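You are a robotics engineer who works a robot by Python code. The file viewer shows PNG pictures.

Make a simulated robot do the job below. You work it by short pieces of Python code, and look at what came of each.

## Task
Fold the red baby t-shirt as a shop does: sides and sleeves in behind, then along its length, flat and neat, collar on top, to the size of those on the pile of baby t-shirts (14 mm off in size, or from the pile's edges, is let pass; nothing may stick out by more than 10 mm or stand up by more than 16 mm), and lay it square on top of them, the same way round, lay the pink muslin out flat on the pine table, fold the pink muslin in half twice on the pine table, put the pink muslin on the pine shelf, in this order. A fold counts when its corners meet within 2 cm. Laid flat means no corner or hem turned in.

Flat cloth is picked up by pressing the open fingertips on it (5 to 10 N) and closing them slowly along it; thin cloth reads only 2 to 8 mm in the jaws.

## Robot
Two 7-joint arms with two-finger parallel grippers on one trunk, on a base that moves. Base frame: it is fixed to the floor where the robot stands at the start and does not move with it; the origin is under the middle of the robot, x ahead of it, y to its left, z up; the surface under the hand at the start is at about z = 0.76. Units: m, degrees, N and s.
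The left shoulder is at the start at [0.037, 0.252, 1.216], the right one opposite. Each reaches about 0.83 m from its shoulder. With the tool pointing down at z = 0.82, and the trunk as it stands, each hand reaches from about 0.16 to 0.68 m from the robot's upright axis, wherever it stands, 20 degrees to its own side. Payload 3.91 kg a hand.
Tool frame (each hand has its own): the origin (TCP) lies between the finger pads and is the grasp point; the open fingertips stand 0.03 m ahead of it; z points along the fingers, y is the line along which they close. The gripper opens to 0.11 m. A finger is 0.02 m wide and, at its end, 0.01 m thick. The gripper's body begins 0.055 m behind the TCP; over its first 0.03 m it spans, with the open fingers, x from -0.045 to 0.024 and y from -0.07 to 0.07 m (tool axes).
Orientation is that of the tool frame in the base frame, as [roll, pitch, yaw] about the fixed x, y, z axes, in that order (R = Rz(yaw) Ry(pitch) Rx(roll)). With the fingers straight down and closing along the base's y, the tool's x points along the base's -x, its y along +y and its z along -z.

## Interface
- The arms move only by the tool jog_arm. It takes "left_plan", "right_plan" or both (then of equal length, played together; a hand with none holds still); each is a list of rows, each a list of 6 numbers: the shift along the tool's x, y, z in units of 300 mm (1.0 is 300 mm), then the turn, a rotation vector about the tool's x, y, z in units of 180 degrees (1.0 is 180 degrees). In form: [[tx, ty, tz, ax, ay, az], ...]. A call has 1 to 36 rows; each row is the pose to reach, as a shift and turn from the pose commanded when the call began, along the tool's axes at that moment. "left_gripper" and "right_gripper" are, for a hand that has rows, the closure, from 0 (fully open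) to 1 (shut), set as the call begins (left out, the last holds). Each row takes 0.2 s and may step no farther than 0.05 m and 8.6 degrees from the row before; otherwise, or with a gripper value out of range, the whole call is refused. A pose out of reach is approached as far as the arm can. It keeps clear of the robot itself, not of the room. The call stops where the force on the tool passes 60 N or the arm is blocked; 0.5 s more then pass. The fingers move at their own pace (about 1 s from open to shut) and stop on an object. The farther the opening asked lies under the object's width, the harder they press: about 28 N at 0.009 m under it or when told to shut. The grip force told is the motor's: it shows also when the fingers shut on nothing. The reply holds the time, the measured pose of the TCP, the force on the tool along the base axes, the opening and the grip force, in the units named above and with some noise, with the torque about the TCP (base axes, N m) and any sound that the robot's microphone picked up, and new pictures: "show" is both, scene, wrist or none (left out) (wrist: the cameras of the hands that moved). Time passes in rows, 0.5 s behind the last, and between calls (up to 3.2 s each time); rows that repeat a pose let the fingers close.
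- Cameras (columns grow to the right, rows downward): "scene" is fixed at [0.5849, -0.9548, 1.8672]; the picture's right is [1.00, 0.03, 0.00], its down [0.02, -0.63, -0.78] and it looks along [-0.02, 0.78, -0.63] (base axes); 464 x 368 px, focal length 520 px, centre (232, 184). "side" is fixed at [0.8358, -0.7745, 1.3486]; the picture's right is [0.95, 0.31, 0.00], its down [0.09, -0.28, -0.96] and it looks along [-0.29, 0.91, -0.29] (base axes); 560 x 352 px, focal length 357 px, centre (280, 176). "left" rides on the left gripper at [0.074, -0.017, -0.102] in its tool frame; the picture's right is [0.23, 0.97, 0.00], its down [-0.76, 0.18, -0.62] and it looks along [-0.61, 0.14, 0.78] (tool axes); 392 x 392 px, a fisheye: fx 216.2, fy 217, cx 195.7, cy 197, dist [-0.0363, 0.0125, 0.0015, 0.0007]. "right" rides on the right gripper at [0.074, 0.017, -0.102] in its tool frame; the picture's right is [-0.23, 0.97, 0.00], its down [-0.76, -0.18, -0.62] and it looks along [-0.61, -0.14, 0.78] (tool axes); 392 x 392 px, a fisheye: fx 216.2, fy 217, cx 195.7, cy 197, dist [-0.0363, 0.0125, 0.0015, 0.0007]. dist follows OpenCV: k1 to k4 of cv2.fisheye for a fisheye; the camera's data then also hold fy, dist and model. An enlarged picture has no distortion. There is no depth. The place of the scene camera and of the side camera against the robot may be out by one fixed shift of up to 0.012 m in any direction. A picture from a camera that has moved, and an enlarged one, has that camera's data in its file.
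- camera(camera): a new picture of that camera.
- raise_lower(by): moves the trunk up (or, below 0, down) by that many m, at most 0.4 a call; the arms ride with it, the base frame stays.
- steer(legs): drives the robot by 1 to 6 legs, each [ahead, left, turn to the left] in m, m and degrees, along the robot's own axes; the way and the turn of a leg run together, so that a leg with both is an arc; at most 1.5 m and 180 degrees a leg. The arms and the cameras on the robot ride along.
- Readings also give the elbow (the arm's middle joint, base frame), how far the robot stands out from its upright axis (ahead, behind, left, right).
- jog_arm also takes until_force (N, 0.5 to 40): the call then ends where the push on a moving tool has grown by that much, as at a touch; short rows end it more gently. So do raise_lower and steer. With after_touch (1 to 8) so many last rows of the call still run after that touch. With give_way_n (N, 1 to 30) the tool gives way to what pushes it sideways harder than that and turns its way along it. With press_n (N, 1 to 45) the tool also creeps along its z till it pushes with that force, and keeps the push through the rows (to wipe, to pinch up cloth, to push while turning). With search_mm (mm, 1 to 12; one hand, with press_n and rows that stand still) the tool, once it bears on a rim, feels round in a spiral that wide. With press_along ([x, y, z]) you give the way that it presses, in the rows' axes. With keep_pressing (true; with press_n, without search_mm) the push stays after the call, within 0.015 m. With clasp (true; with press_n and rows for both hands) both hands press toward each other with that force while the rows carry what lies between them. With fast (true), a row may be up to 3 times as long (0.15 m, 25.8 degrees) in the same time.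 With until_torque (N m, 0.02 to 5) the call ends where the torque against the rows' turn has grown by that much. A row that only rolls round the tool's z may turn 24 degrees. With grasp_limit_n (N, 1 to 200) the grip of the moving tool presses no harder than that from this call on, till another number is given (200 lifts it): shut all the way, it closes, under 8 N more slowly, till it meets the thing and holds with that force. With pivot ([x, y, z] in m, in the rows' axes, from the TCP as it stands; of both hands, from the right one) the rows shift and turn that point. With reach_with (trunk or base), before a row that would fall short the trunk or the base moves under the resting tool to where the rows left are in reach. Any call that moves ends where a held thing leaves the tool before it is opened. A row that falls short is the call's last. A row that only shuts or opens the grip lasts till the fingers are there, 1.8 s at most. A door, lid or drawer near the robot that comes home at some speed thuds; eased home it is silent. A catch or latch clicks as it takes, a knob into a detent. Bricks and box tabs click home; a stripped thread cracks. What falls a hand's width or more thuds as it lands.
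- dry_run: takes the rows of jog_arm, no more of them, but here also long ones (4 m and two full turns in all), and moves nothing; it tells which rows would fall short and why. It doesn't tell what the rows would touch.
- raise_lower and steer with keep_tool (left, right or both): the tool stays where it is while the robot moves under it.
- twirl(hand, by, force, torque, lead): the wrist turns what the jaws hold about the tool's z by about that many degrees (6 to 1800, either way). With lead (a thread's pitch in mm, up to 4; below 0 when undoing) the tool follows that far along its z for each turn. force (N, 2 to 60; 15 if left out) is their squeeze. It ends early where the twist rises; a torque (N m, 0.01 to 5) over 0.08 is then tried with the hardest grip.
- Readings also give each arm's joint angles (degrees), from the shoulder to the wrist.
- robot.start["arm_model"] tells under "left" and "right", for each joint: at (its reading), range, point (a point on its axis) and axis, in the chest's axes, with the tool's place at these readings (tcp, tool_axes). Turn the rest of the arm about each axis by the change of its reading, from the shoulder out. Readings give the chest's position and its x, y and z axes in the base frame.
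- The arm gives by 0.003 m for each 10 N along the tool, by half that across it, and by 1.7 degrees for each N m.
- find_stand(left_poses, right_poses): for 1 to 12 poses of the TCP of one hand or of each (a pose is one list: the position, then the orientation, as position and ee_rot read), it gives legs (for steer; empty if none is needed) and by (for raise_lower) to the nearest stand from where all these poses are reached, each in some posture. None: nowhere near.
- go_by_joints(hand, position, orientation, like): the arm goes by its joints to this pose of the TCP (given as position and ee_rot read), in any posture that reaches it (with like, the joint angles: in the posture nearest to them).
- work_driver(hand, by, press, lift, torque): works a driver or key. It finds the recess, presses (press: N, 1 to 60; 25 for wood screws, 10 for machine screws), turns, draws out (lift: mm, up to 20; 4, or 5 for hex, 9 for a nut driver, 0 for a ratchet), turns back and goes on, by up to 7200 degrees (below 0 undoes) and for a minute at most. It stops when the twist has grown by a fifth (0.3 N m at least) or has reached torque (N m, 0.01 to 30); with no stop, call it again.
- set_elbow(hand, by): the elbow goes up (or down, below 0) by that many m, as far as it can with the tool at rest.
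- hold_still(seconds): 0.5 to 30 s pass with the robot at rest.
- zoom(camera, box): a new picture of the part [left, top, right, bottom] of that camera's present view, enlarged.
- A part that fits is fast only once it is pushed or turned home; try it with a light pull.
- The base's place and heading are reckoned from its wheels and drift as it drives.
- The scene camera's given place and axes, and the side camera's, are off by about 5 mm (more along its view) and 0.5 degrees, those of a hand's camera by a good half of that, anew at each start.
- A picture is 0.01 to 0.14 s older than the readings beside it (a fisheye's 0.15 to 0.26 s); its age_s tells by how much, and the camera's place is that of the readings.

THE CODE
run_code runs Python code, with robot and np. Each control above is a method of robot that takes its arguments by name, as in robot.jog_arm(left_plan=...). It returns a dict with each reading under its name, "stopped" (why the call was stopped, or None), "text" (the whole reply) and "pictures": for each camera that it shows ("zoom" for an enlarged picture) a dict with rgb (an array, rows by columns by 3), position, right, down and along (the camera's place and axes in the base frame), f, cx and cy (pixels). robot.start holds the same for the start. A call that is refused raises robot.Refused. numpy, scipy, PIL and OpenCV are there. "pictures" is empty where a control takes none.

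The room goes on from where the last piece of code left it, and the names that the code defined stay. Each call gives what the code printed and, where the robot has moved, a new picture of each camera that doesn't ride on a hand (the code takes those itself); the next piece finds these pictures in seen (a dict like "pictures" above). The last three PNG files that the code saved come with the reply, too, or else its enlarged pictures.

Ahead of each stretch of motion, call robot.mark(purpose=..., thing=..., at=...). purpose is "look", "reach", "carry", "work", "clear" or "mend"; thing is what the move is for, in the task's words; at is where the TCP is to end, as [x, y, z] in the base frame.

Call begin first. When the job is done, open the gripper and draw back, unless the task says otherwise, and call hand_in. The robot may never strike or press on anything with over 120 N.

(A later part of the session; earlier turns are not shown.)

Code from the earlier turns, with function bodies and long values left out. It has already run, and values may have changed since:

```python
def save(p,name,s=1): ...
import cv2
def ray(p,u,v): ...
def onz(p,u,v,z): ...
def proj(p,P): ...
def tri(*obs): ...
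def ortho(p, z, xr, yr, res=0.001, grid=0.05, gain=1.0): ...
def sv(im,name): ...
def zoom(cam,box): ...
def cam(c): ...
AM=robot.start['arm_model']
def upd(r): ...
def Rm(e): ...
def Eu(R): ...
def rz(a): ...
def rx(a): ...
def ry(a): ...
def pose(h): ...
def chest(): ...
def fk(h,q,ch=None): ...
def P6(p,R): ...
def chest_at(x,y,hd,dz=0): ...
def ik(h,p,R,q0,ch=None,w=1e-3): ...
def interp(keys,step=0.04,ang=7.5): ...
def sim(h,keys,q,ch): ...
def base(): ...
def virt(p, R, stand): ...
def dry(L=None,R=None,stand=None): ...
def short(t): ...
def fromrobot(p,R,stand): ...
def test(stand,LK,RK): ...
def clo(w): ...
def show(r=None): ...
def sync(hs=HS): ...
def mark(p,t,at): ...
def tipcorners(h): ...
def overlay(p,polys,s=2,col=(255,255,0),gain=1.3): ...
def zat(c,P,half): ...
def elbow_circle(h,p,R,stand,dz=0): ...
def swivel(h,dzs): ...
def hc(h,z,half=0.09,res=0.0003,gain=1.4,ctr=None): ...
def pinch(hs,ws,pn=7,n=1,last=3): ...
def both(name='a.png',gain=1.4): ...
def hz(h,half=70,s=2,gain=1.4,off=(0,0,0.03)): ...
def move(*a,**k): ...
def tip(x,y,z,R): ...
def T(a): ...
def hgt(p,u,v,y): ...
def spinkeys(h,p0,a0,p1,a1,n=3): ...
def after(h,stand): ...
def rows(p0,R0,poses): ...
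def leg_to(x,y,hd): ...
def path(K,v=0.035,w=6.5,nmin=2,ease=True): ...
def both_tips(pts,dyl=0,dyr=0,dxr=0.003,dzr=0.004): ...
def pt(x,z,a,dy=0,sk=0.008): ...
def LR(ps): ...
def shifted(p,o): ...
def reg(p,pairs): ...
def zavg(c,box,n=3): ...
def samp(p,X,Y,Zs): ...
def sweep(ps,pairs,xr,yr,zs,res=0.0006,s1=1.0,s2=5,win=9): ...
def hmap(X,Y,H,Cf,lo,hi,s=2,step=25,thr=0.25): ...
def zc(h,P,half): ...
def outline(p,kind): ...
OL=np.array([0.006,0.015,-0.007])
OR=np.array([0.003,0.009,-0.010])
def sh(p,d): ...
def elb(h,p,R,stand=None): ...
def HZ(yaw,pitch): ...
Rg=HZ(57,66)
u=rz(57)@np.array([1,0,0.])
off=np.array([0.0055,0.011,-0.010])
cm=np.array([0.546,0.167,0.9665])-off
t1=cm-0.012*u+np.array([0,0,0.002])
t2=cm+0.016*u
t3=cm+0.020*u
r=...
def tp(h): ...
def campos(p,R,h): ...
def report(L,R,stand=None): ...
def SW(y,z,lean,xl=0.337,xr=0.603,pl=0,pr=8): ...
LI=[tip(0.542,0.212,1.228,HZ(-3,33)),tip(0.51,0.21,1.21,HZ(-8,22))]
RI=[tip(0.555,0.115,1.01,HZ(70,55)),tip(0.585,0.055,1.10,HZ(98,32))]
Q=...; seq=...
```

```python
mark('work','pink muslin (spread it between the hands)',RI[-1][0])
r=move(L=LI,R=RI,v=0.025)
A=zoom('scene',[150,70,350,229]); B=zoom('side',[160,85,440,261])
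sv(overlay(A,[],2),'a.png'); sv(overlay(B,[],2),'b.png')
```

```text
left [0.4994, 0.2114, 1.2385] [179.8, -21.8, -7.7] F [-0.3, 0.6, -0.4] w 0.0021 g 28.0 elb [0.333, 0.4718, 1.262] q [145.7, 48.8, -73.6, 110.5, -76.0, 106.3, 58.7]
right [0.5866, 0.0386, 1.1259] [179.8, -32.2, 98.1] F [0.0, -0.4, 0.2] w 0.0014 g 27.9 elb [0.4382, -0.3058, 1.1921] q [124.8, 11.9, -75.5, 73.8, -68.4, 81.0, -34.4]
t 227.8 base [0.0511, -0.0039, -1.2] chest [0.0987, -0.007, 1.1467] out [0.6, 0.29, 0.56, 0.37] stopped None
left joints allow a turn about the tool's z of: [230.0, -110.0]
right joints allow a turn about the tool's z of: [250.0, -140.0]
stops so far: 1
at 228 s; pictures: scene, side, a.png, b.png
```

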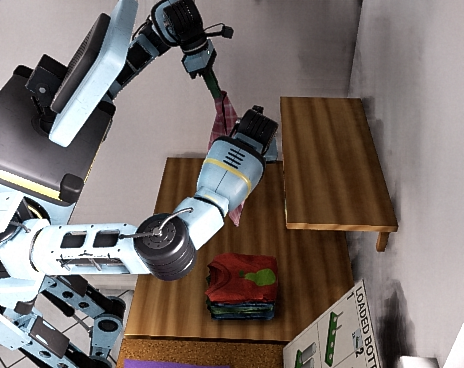

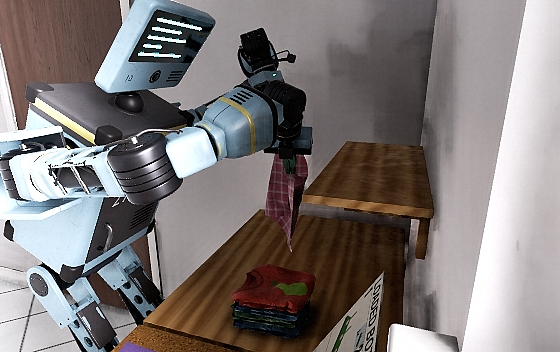

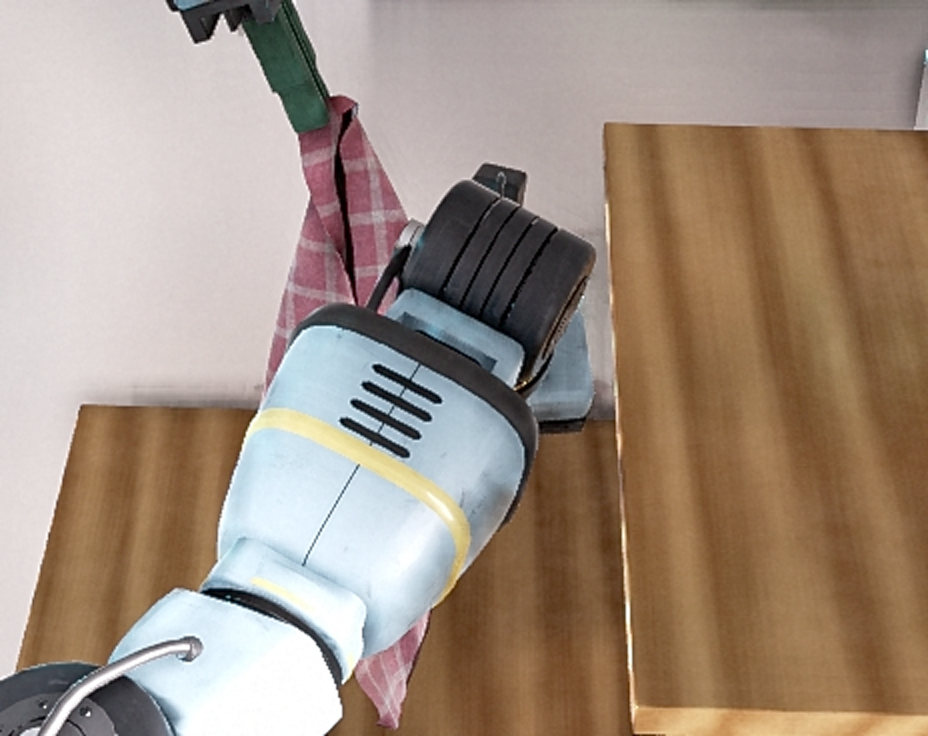

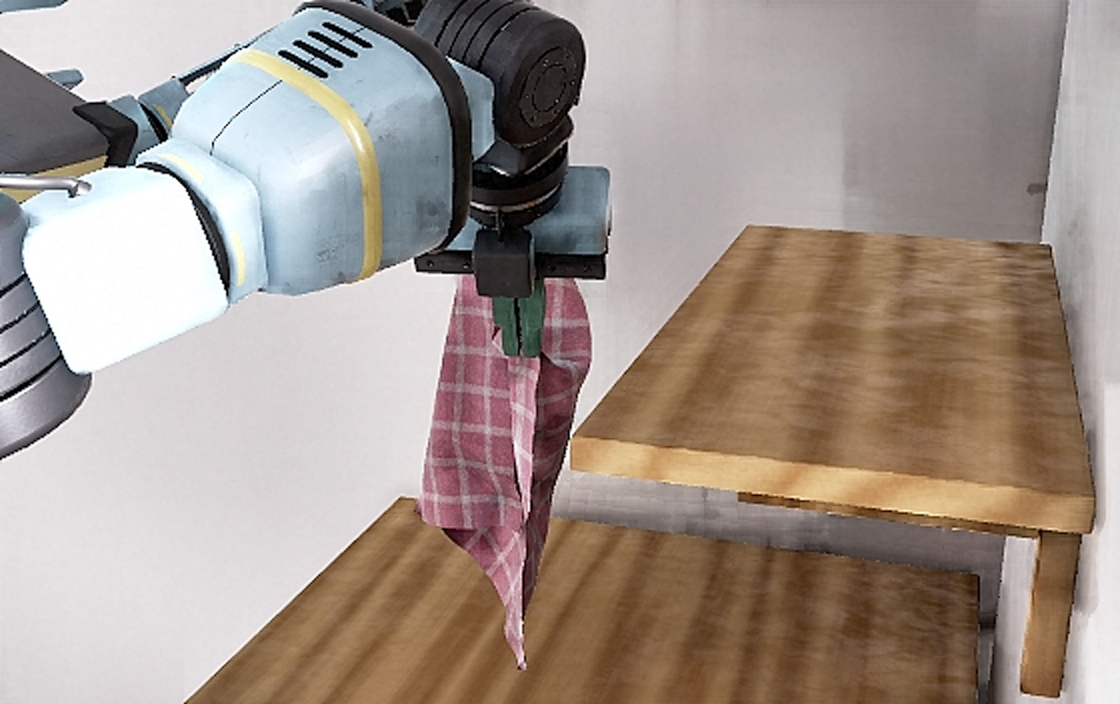

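```python
mark('carry','pink muslin',pose('right')[0])
r=upd(robot.steer(legs=[leg_to(0.045,-0.022,42)],keep_tool='both')); show(r); sync()
def elbx(p,R,h='right'):
    cp,cR=chest(); S=cp+cR@np.array(AM[h]['point'][1]); W=np.array(p)-0.19*R[:,2]
    d=np.linalg.norm(W-S); u=(W-S)/d; a=(d*d+0.334**2-0.309**2)/(2*d); rr=np.sqrt(max(0,0.334**2-a*a)); C=S+a*u
    v=np.cross(u,[0,0,1.]); v/=np.linalg.norm(v)
    return (C+rr*v*(1 if h=='right' else -1)).round(3)
kw=dict(xl=0.348,xr=0.614)
seq=[(tip(0.43,0.16,1.165,HZ(-8,12)),tip(0.602,0.07,1.135,HZ(145,8))),SW(0.085,1.115,0,pl=3,xl=0.352,xr=0.608),SW(0.15,0.99,10,**kw),SW(0.27,0.87,22,**kw),SW(0.365,0.772,30,**kw)]
report([s[0] for s in seq],[s[1] for s in seq]); print([elbx(*s[1]) for s in seq])
```

```text
left [0.501, 0.2097, 1.2378] [-179.9, -22.0, -8.2] F [-0.3, 0.7, -0.4] w 0.0021 g 28.1 elb [0.186, 0.357, 1.287] q [142.3, -5.3, -73.3, 64.1, -81.5, 92.9, 24.8]
right [0.5877, 0.0358, 1.1261] [-180.0, -32.1, 97.5] F [-0.3, -0.1, 0.4] w 0.0014 g 27.8 elb [0.5479, -0.3407, 1.1599] q [124.3, 77.1, -70.4, 117.4, -68.8, 81.5, -11.4]
t 235.4 base [0.0461, -0.0238, 41.7] chest [0.0815, 0.007, 1.1461] out [0.55, 0.29, 0.31, 0.64] stopped None
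stops so far: 1
tips 0.196 cams 0.093 wrists 0.269 L (0.52, 0.374) R 0.478 camL [0.49 0.17 1.32] camR [0.56 0.12 1.28] wR [0.63 0.05 1.35]
tips 0.256 cams 0.077 wrists 0.237 L (0.476, 0.347) R 0.451 camL [0.43 0.1  1.26] camR [0.5  0.1  1.24] wR [0.58 0.08 1.34]
tips 0.266 cams 0.079 wrists 0.235 L (0.438, 0.381) R 0.433 camL [0.43 0.14 1.13] camR [0.51 0.15 1.12] wR [0.58 0.11 1.21]
tips 0.266 cams 0.079 wrists 0.235 L (0.426, 0.433) R 0.485 camL [0.43 0.23 1.  ] camR [0.51 0.24 1.  ] wR [0.58 0.19 1.07]
tips 0.266 cams 0.079 wrists 0.235 L (0.457, 0.454) R 0.56 camL [0.43 0.3  0.9 ] camR [0.51 0.32 0.89] wR [0.58 0.26 0.96]
every row is in reach
[array([ 0.569, -0.234,  1.253]), array([ 0.576, -0.21 ,  1.244]), array([ 0.593, -0.195,  1.175]), array([ 0.591, -0.119,  1.104]), array([ 0.557, -0.041,  1.046])]
at 236 s; pictures: scene, side
```

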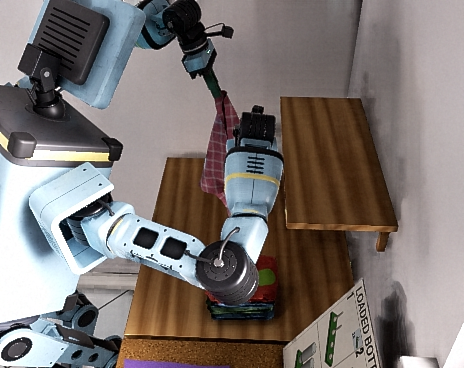

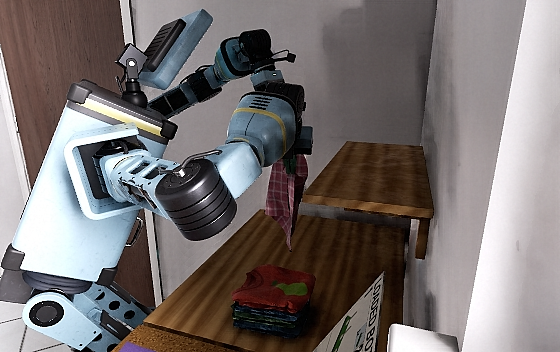

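```python
seq=[(tip(0.425,0.16,1.17,HZ(-8,12)),tip(0.598,0.072,1.14,HZ(145,8))),SW(0.088,1.12,0,pl=3,xl=0.35,xr=0.606)]
mark('work','pink muslin (spread it between the hands)',seq[-1][1][0])
r=move(L=[s[0] for s in seq],R=[s[1] for s in seq],v=0.022)
A=zoom('scene',[110,90,330,264]); B=zoom('side',[140,115,400,278])
sv(overlay(A,[],2),'a.png'); sv(overlay(B,[],2),'b.png'); both('c.png')
```

```text
left [0.3477, 0.0821, 1.15] [180.0, -3.1, -0.2] F [0.0, 0.2, 0.0] w 0.0021 g 28.4 elb [0.193, 0.3491, 1.2811] q [141.6, -7.3, -74.6, 95.7, -66.8, 97.2, 66.1]
right [0.602, 0.0877, 1.1527] [179.9, 8.1, 180.0] F [-0.3, -0.4, 0.3] w 0.0014 g 27.9 elb [0.5761, -0.2069, 1.2471] q [144.9, 50.1, -91.8, 101.2, -76.4, 106.1, -86.7]
t 239.6 base [0.0461, -0.0238, 41.7] chest [0.0815, 0.007, 1.146] out [0.54, 0.29, 0.31, 0.56] stopped None
left joints allow a turn about the tool's z of: [190.0, -110.0]
right joints allow a turn about the tool's z of: [260.0, -80.0]
stops so far: 1
at 242 s; pictures: scene, side, a.png, b.png, c.png
```

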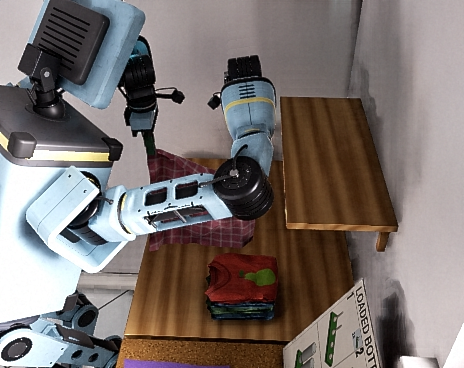

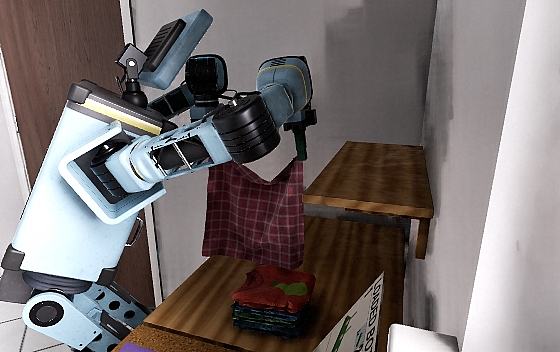

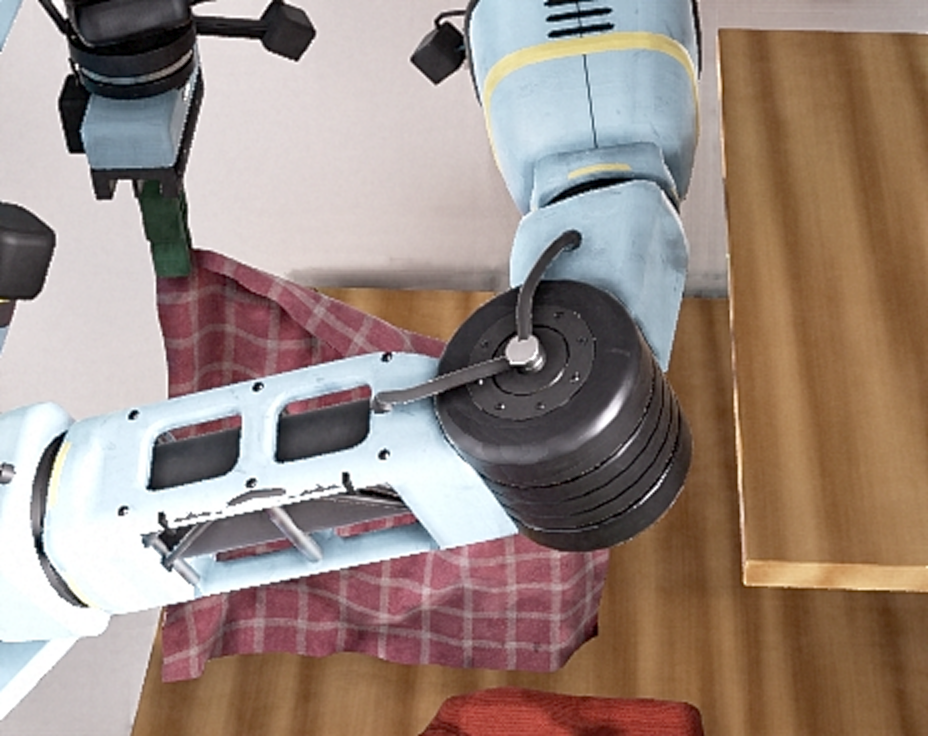

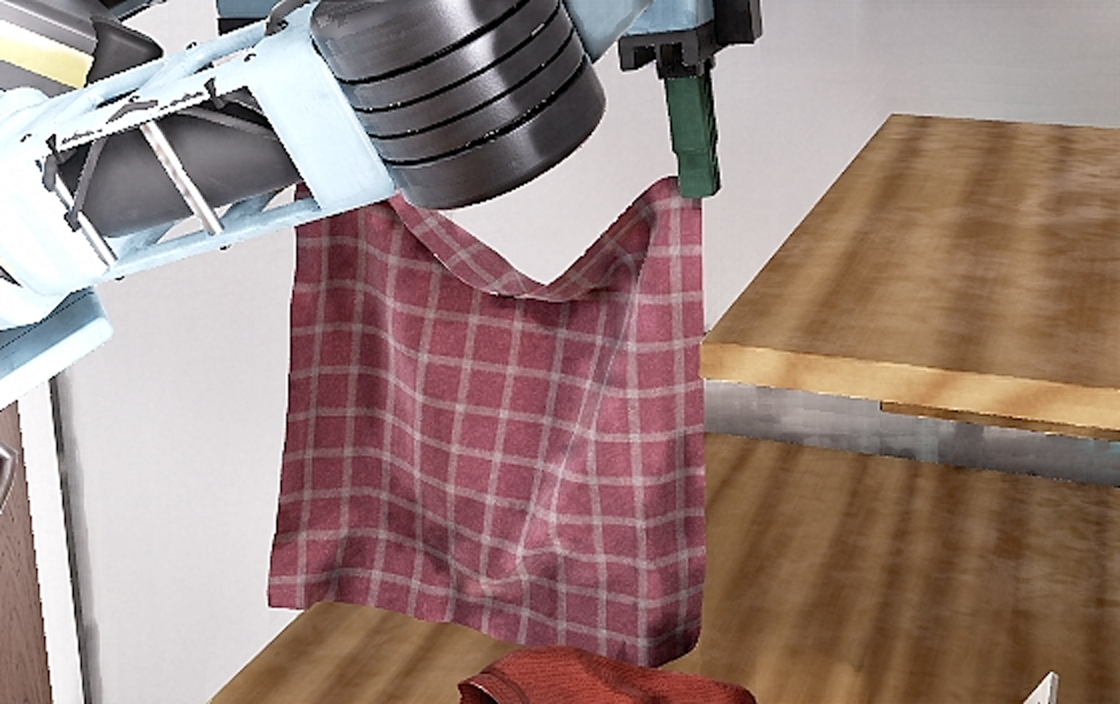

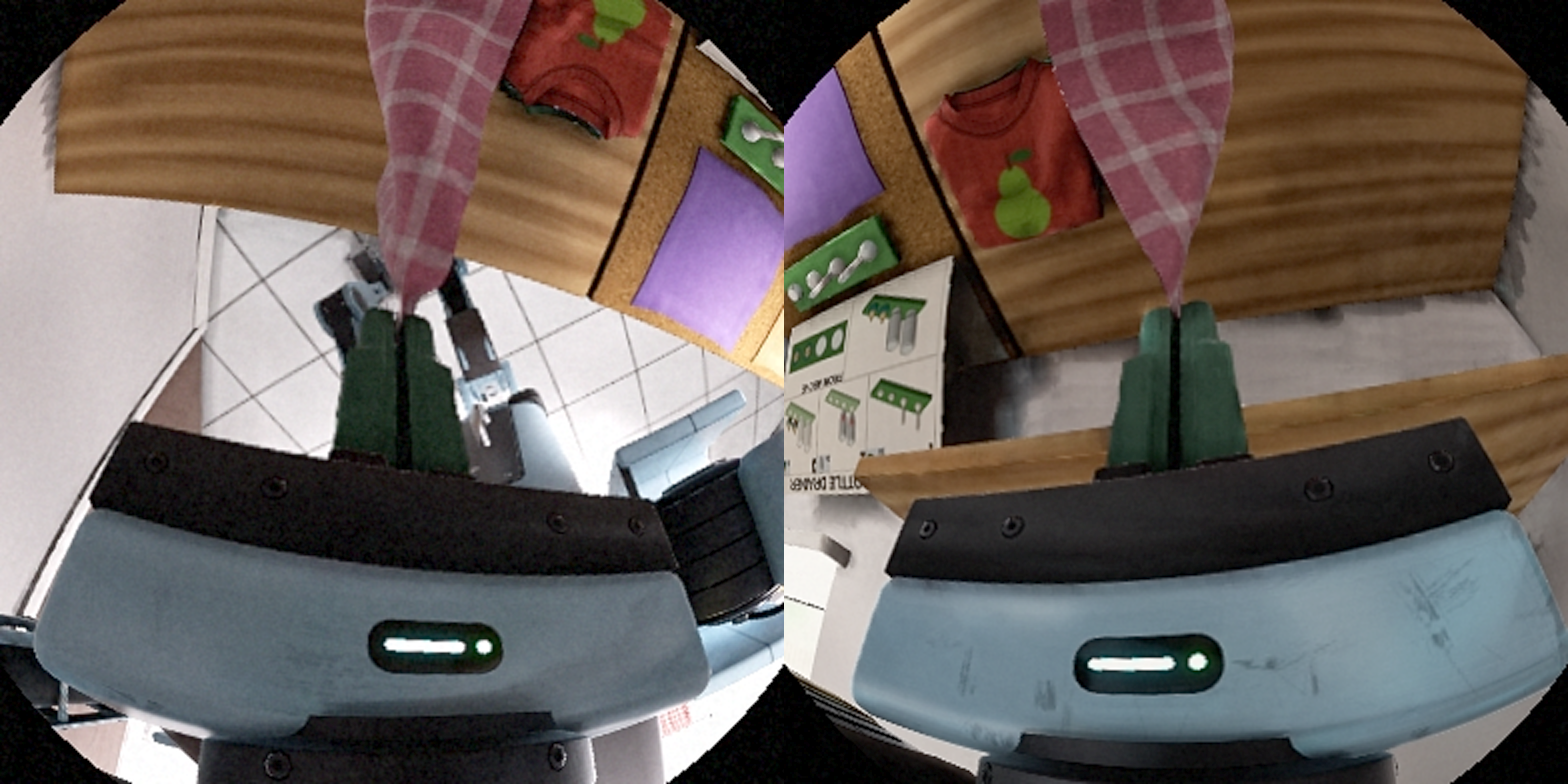

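```python
for nm,(a_,b_) in dict(c3=((163,682),(268,607)),c4=((598,635),(699,640)),b1=((560,670),(655,667)),s1=((517,662),(600,652))).items():
    X,e=tri((A,a_[0]/2,a_[1]/2),(B,b_[0]/2,b_[1]/2)); print(nm,X.round(4),np.round(e,4))
kw=dict(xl=0.331,xr=0.619,pr=10,pl=0)
seq=[SW(0.085,1.10,0,**kw),SW(0.075,1.075,0,**kw),SW(0.13,1.01,8,**kw),SW(0.25,0.885,20,**kw),SW(0.375,0.775,30,**kw)]
report([s[0] for s in seq],[s[1] for s in seq]); print([elbx(*s[1]) for s in seq])
sv(overlay(zoom('side',[240,230,330,287]),[],2),'a.png'); sv(overlay(zoom('scene',[195,205,275,268]),[],2),'b.png')
```

```text
c3 [0.3221 0.0518 0.807 ] [0.0023 0.0023]
c4 [0.6122 0.1136 0.7989] [0.0038 0.0038]
b1 [0.5868 0.0942 0.7844] [0.0042 0.0042]
s1 [0.5551 0.0829 0.799 ] [0.0004 0.0004]
tips 0.288 cams 0.097 wrists 0.250 L (0.461, 0.353) R 0.447 camL [0.42 0.1  1.24] camR [0.51 0.1  1.22] wR [0.58 0.08 1.32]
tips 0.288 cams 0.097 wrists 0.250 L (0.455, 0.349) R 0.431 camL [0.42 0.09 1.21] camR [0.51 0.09 1.2 ] wR [0.58 0.08 1.29]
tips 0.288 cams 0.097 wrists 0.250 L (0.429, 0.376) R 0.427 camL [0.42 0.12 1.15] camR [0.51 0.13 1.14] wR [0.58 0.1  1.23]
tips 0.288 cams 0.097 wrists 0.250 L (0.408, 0.433) R 0.472 camL [0.42 0.21 1.02] camR [0.51 0.22 1.01] wR [0.58 0.18 1.09]
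tips 0.288 cams 0.097 wrists 0.250 L (0.442, 0.467) R 0.566 camL [0.42 0.31 0.9 ] camR [0.51 0.33 0.89] wR [0.58 0.27 0.97]
every row is in reach
[array([ 0.579, -0.212,  1.236]), array([ 0.58 , -0.225,  1.223]), array([ 0.591, -0.206,  1.186]), array([ 0.593, -0.132,  1.113]), array([ 0.552, -0.03 ,  1.047])]
at 242 s; pictures: scene, side, a.png, b.png
```

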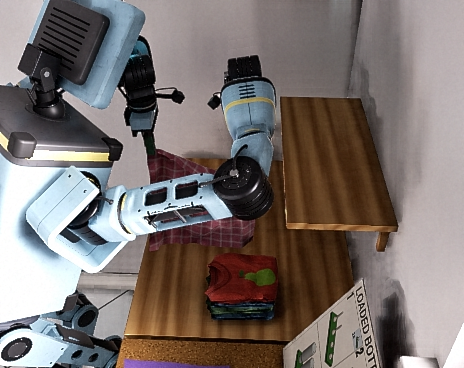

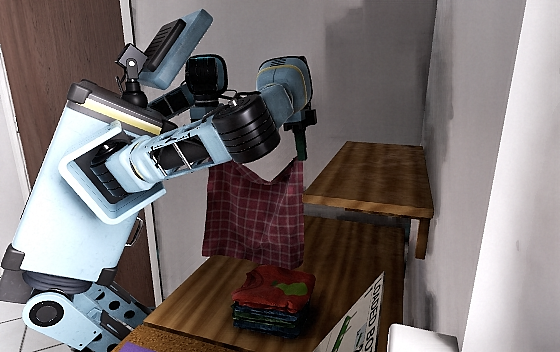

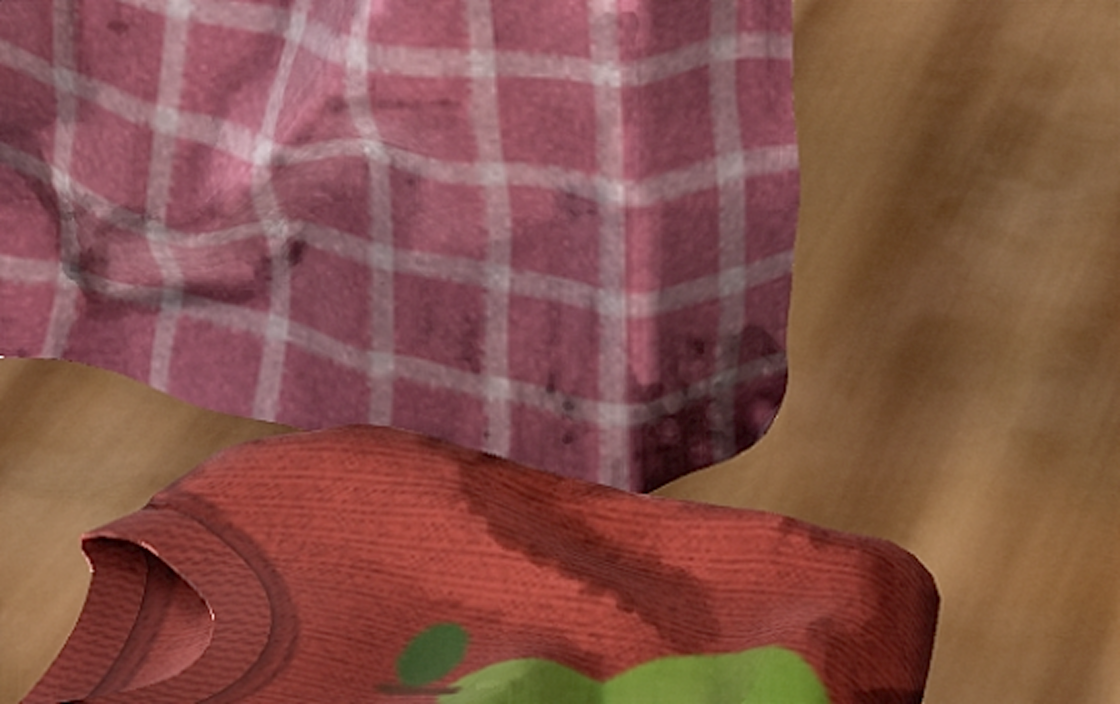

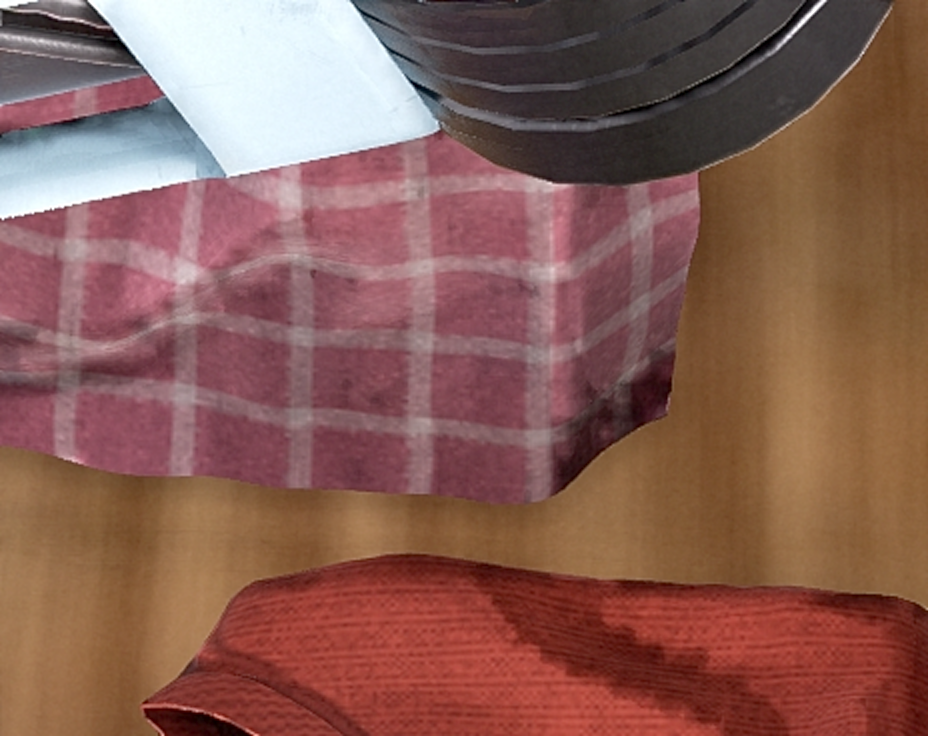

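```python
def ftip(h,cs=('scene','side'),half=14):
    ims=[]
    for c in cs:
        z=zat(c,tp(h),half); im=overlay(z,[T+(OL if h=='left' else OR) for T in tipcorners(h)],1.6,gain=1.4)
        ims.append(cv2.resize(im,(740,int(740*im.shape[0]/im.shape[1]))))
    return np.vstack(ims)
sv(np.hstack([ftip('left'),ftip('right')]),'a.png')
```

```text
at 242 s; pictures: a.png
```

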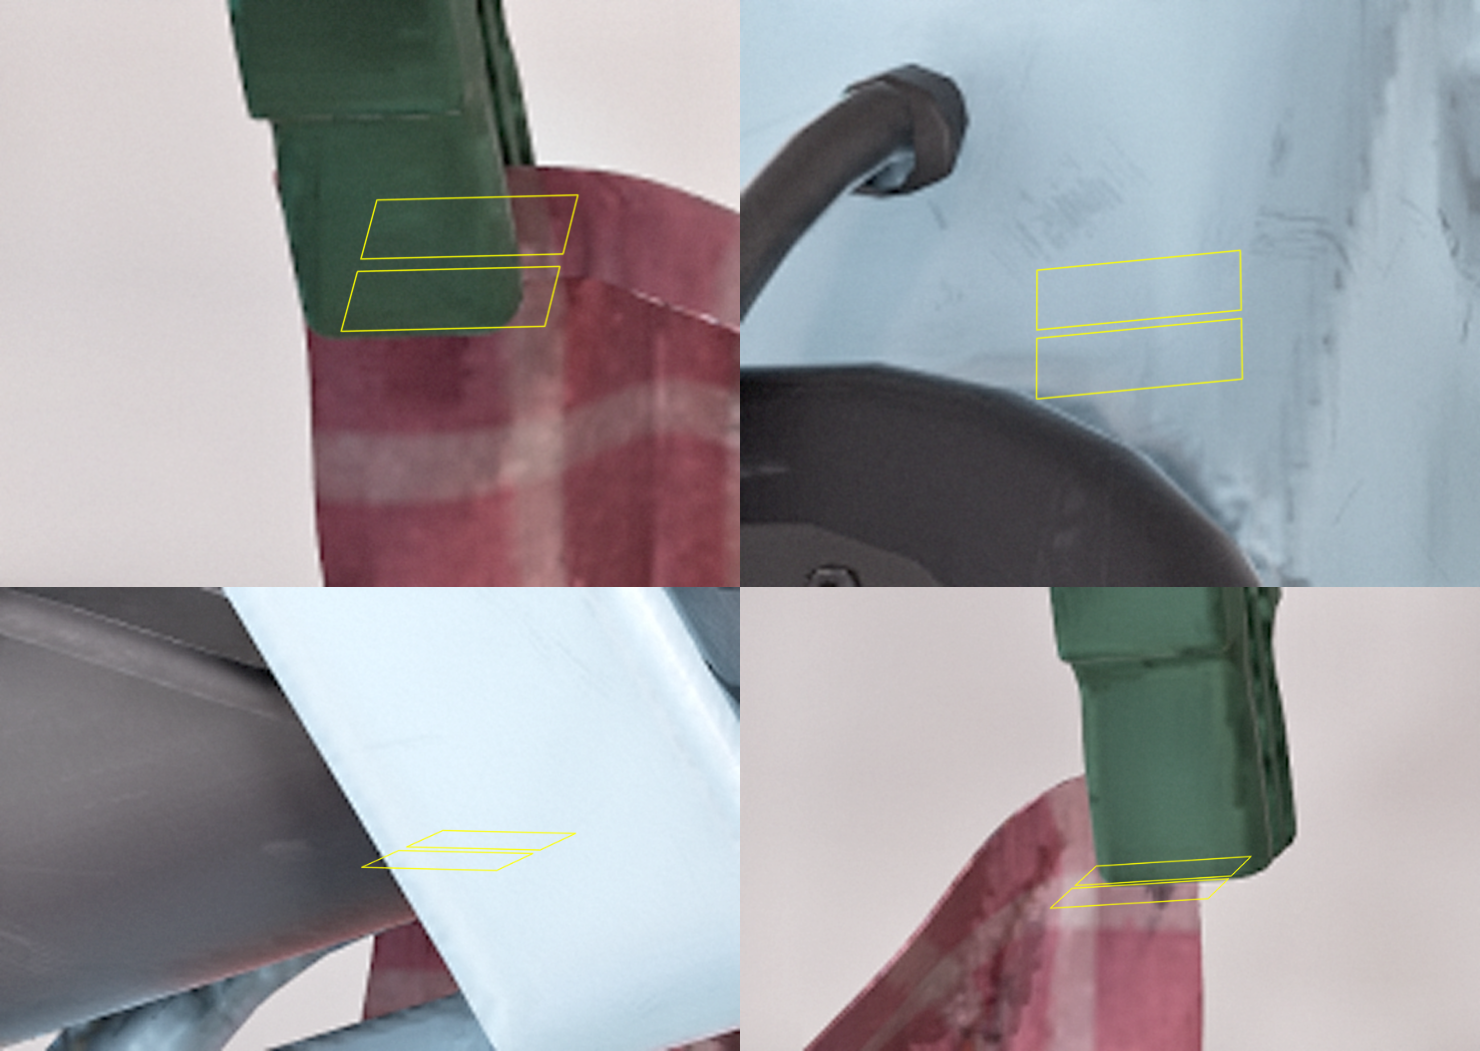

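```python
def SW2(y,z,lean,xl=0.323,xr=0.630,pr=16,pl=0,dl=0.0):
    # dl: the left tab is longer, so the left hand trails by dl along the cloth
    return tip(xl,y-0.005-dl*np.sin(np.radians(min(90,lean*3))),z-dl*np.cos(np.radians(min(90,lean*3))),rx(lean)@HZ(0,pl)),tip(xr,y,z+0.002,rx(lean)@HZ(180,-pr))
seq=[SW2(0.07,1.10,0,dl=0.010)]
report([s[0] for s in seq],[s[1] for s in seq])
mark('work','pink muslin (spread it between the hands)',seq[-1][1][0])
r=move(L=[s[0] for s in seq],R=[s[1] for s in seq],v=0.008,w=2)
A=zoom('scene',[110,110,310,269]); B=zoom('side',[160,135,390,280])
sv(overlay(A,[],2),'a.png'); sv(overlay(B,[],2),'b.png')
```

```text
tips 0.307 cams 0.104 wrists 0.246 L (0.455, 0.346) R 0.427 camL [0.41 0.08 1.23] camR [0.51 0.09 1.21] wR [0.57 0.07 1.31]
every row is in reach
left [0.3236, 0.0649, 1.1205] [180.0, 0.0, 0.2] F [0.0, 0.2, 0.3] w 0.0021 g 27.8 elb [0.201, 0.345, 1.2711] q [140.0, -8.6, -76.1, 100.5, -65.5, 95.2, 71.7]
right [0.6213, 0.0699, 1.1304] [180.0, 15.9, -180.0] F [-0.9, -0.3, 0.4] w 0.0014 g 28.6 elb [0.5751, -0.229, 1.238] q [145.4, 54.3, -95.2, 107.5, -84.8, 103.4, -87.1]
t 243.5 base [0.0461, -0.0238, 41.7] chest [0.0817, 0.0072, 1.1454] out [0.53, 0.29, 0.31, 0.58] stopped None
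left joints allow a turn about the tool's z of: [10.0, -110.0]
right joints allow a turn about the tool's z of: [260.0, -80.0]
stops so far: 1
at 244 s; pictures: scene, side, a.png, b.png
```

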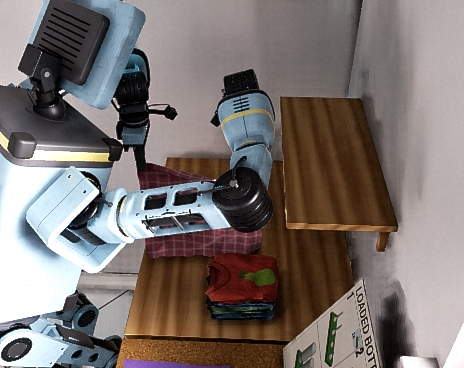

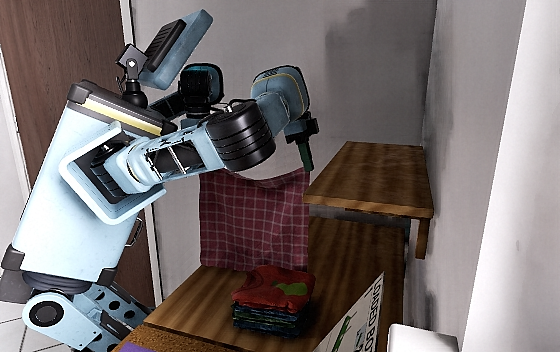

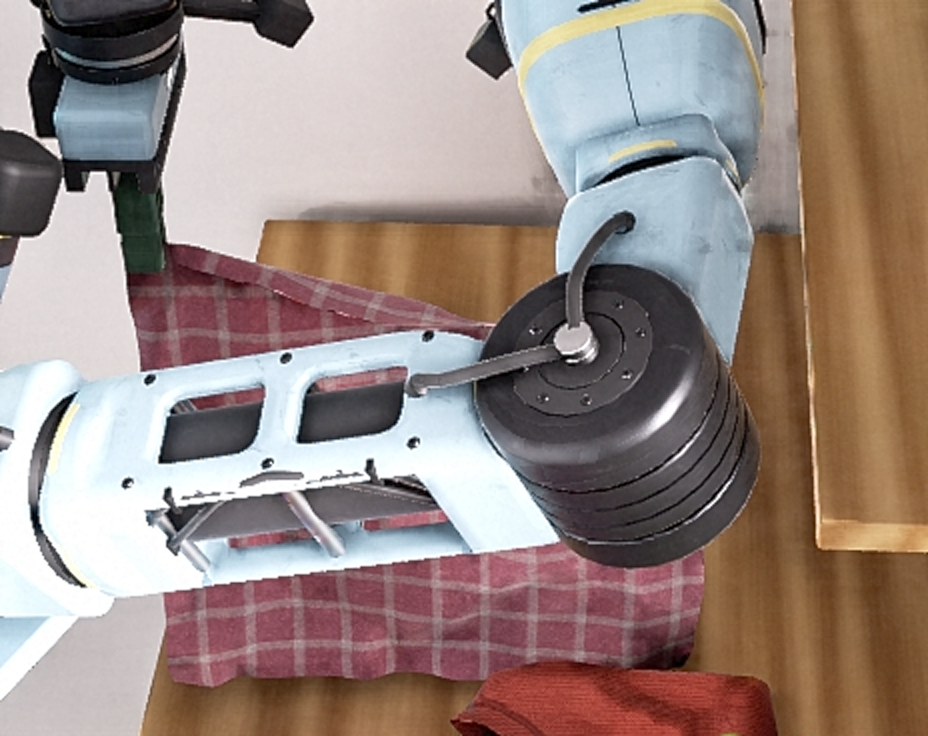

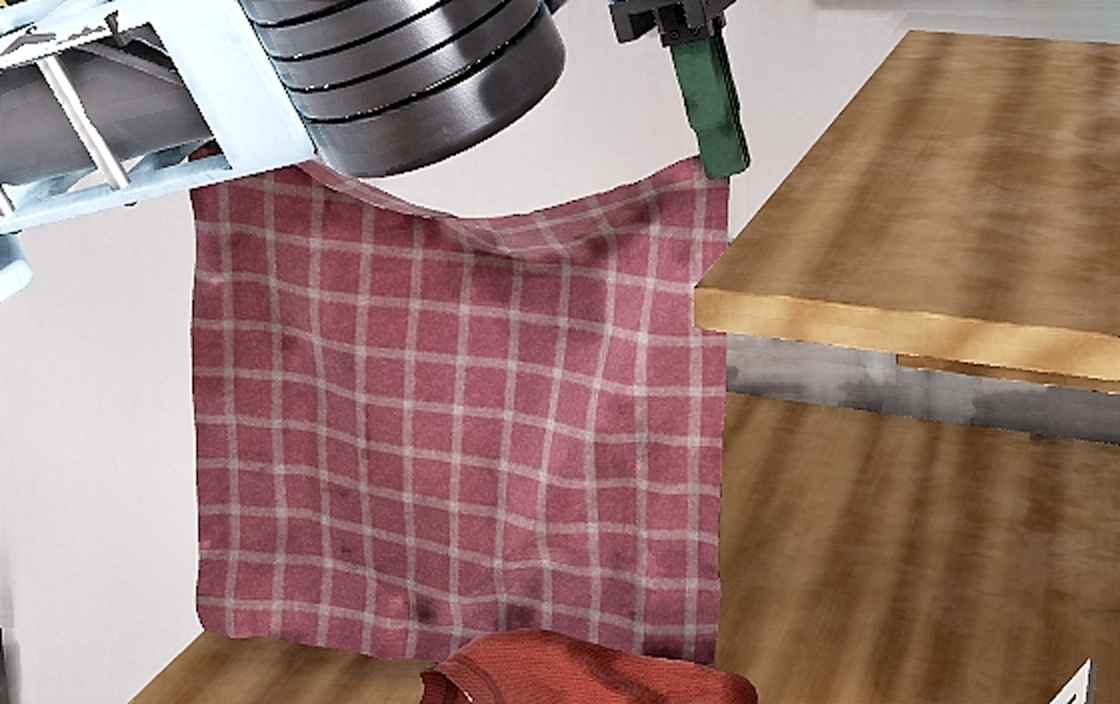

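```python
for nm,(a_,b_) in dict(c3=((172,681),(200,627)),x1=((203,663),(230,605)),x4=((343,655),(372,618)),x10=((662,625),(688,625)),x9=((614,630),(640,632))).items():
    X,e=tri((A,a_[0]/2,a_[1]/2),(B,b_[0]/2,b_[1]/2)); print(nm,X.round(4),np.round(e,4))
A2=zoom('scene',[135,195,275,306]); sv(overlay(A2,[],2.4),'a.png')
pr=cam('right'); pl=cam('left'); sv(np.hstack([overlay(pl,[],2),overlay(pr,[],2)]),'b.png')
```

```text
c3 [0.3115 0.0601 0.7729] [0.0008 0.0008]
x1 [0.3334 0.0591 0.7921] [0.002 0.002]
x4 [0.419  0.0758 0.7873] [0.0047 0.0047]
x10 [0.6163 0.0795 0.8166] [0.006 0.006]
x9 [0.5863 0.0873 0.8024] [0.005 0.005]
at 244 s; pictures: a.png, b.png
```

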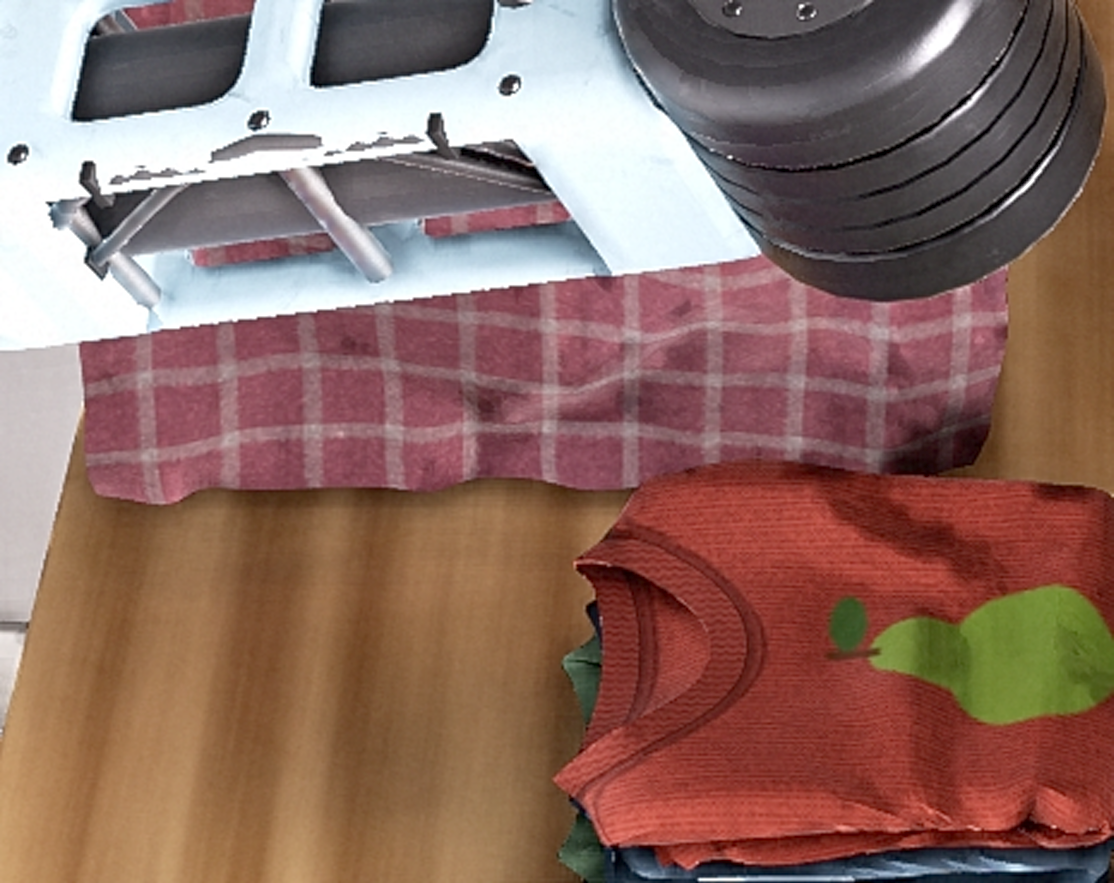

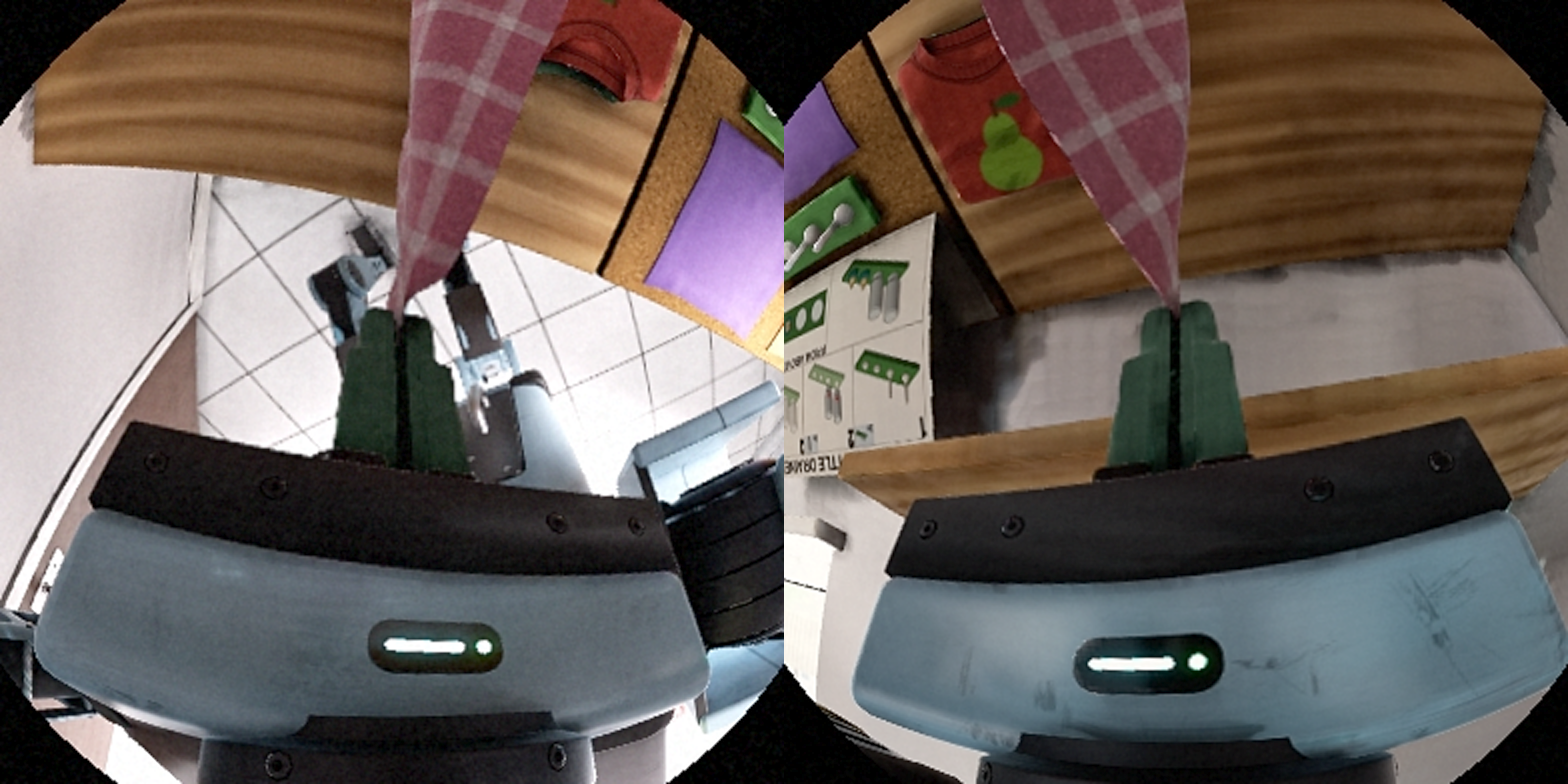

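```python
seq=[SW2(0.083,1.082,3,xr=0.632,pr=18,dl=0.01),SW2(0.125,1.05,8,xr=0.635,pr=19,dl=0.01),SW2(0.205,0.98,16,xr=0.638,pr=20,dl=0.01),SW2(0.285,0.90,23,xr=0.640,pr=18,dl=0.01)]
report([s[0] for s in seq],[s[1] for s in seq]); print([elbx(*s[1]) for s in seq])
mark('work','pink muslin (lay it out flat)',SW2(0.395,0.775,30,xr=0.64)[1][0])
r=move(L=[s[0] for s in seq],R=[s[1] for s in seq],v=0.022)
A=zoom('scene',[120,140,300,283]); B=zoom('side',[150,175,360,307])
sv(overlay(A,[],2.2),'a.png'); sv(overlay(B,[],2),'b.png'); both('c.png')
```

```text
tips 0.309 cams 0.103 wrists 0.241 L (0.448, 0.349) R 0.417 camL [0.41 0.09 1.21] camR [0.51 0.09 1.19] wR [0.56 0.07 1.29]
tips 0.312 cams 0.105 wrists 0.241 L (0.432, 0.369) R 0.419 camL [0.41 0.11 1.18] camR [0.51 0.13 1.16] wR [0.56 0.1  1.26]
tips 0.315 cams 0.109 wrists 0.240 L (0.406, 0.411) R 0.439 camL [0.41 0.17 1.11] camR [0.51 0.19 1.08] wR [0.56 0.15 1.18]
tips 0.317 cams 0.115 wrists 0.250 L (0.398, 0.446) R 0.486 camL [0.41 0.23 1.03] camR [0.52 0.26 1.01] wR [0.57 0.2  1.09]
every row is in reach
[array([ 0.58 , -0.228,  1.222]), array([ 0.588, -0.207,  1.203]), array([ 0.596, -0.159,  1.16 ]), array([ 0.59 , -0.105,  1.114])]
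left [0.3226, 0.2585, 0.9235] [-157.1, 0.1, -0.1] F [-0.2, -0.4, -0.1] w 0.0021 g 27.9 elb [0.1671, 0.432, 1.1978] q [128.6, 6.4, -107.3, 114.3, -95.3, 91.5, 65.1]
right [0.6308, 0.2741, 0.9277] [156.3, 16.8, 172.6] F [-0.8, -0.4, 0.3] w 0.0014 g 27.8 elb [0.5888, -0.0989, 1.1441] q [119.0, 34.6, -100.6, 92.2, -112.7, 63.3, -69.4]
t 247.5 base [0.0461, -0.0238, 41.7] chest [0.0815, 0.0068, 1.1466] out [0.66, 0.29, 0.33, 0.49] stopped None
left joints allow a turn about the tool's z of: [230.0, -110.0]
right joints allow a turn about the tool's z of: [280.0, -110.0]
stops so far: 1
at 249 s; pictures: scene, side, a.png, b.png, c.png
```

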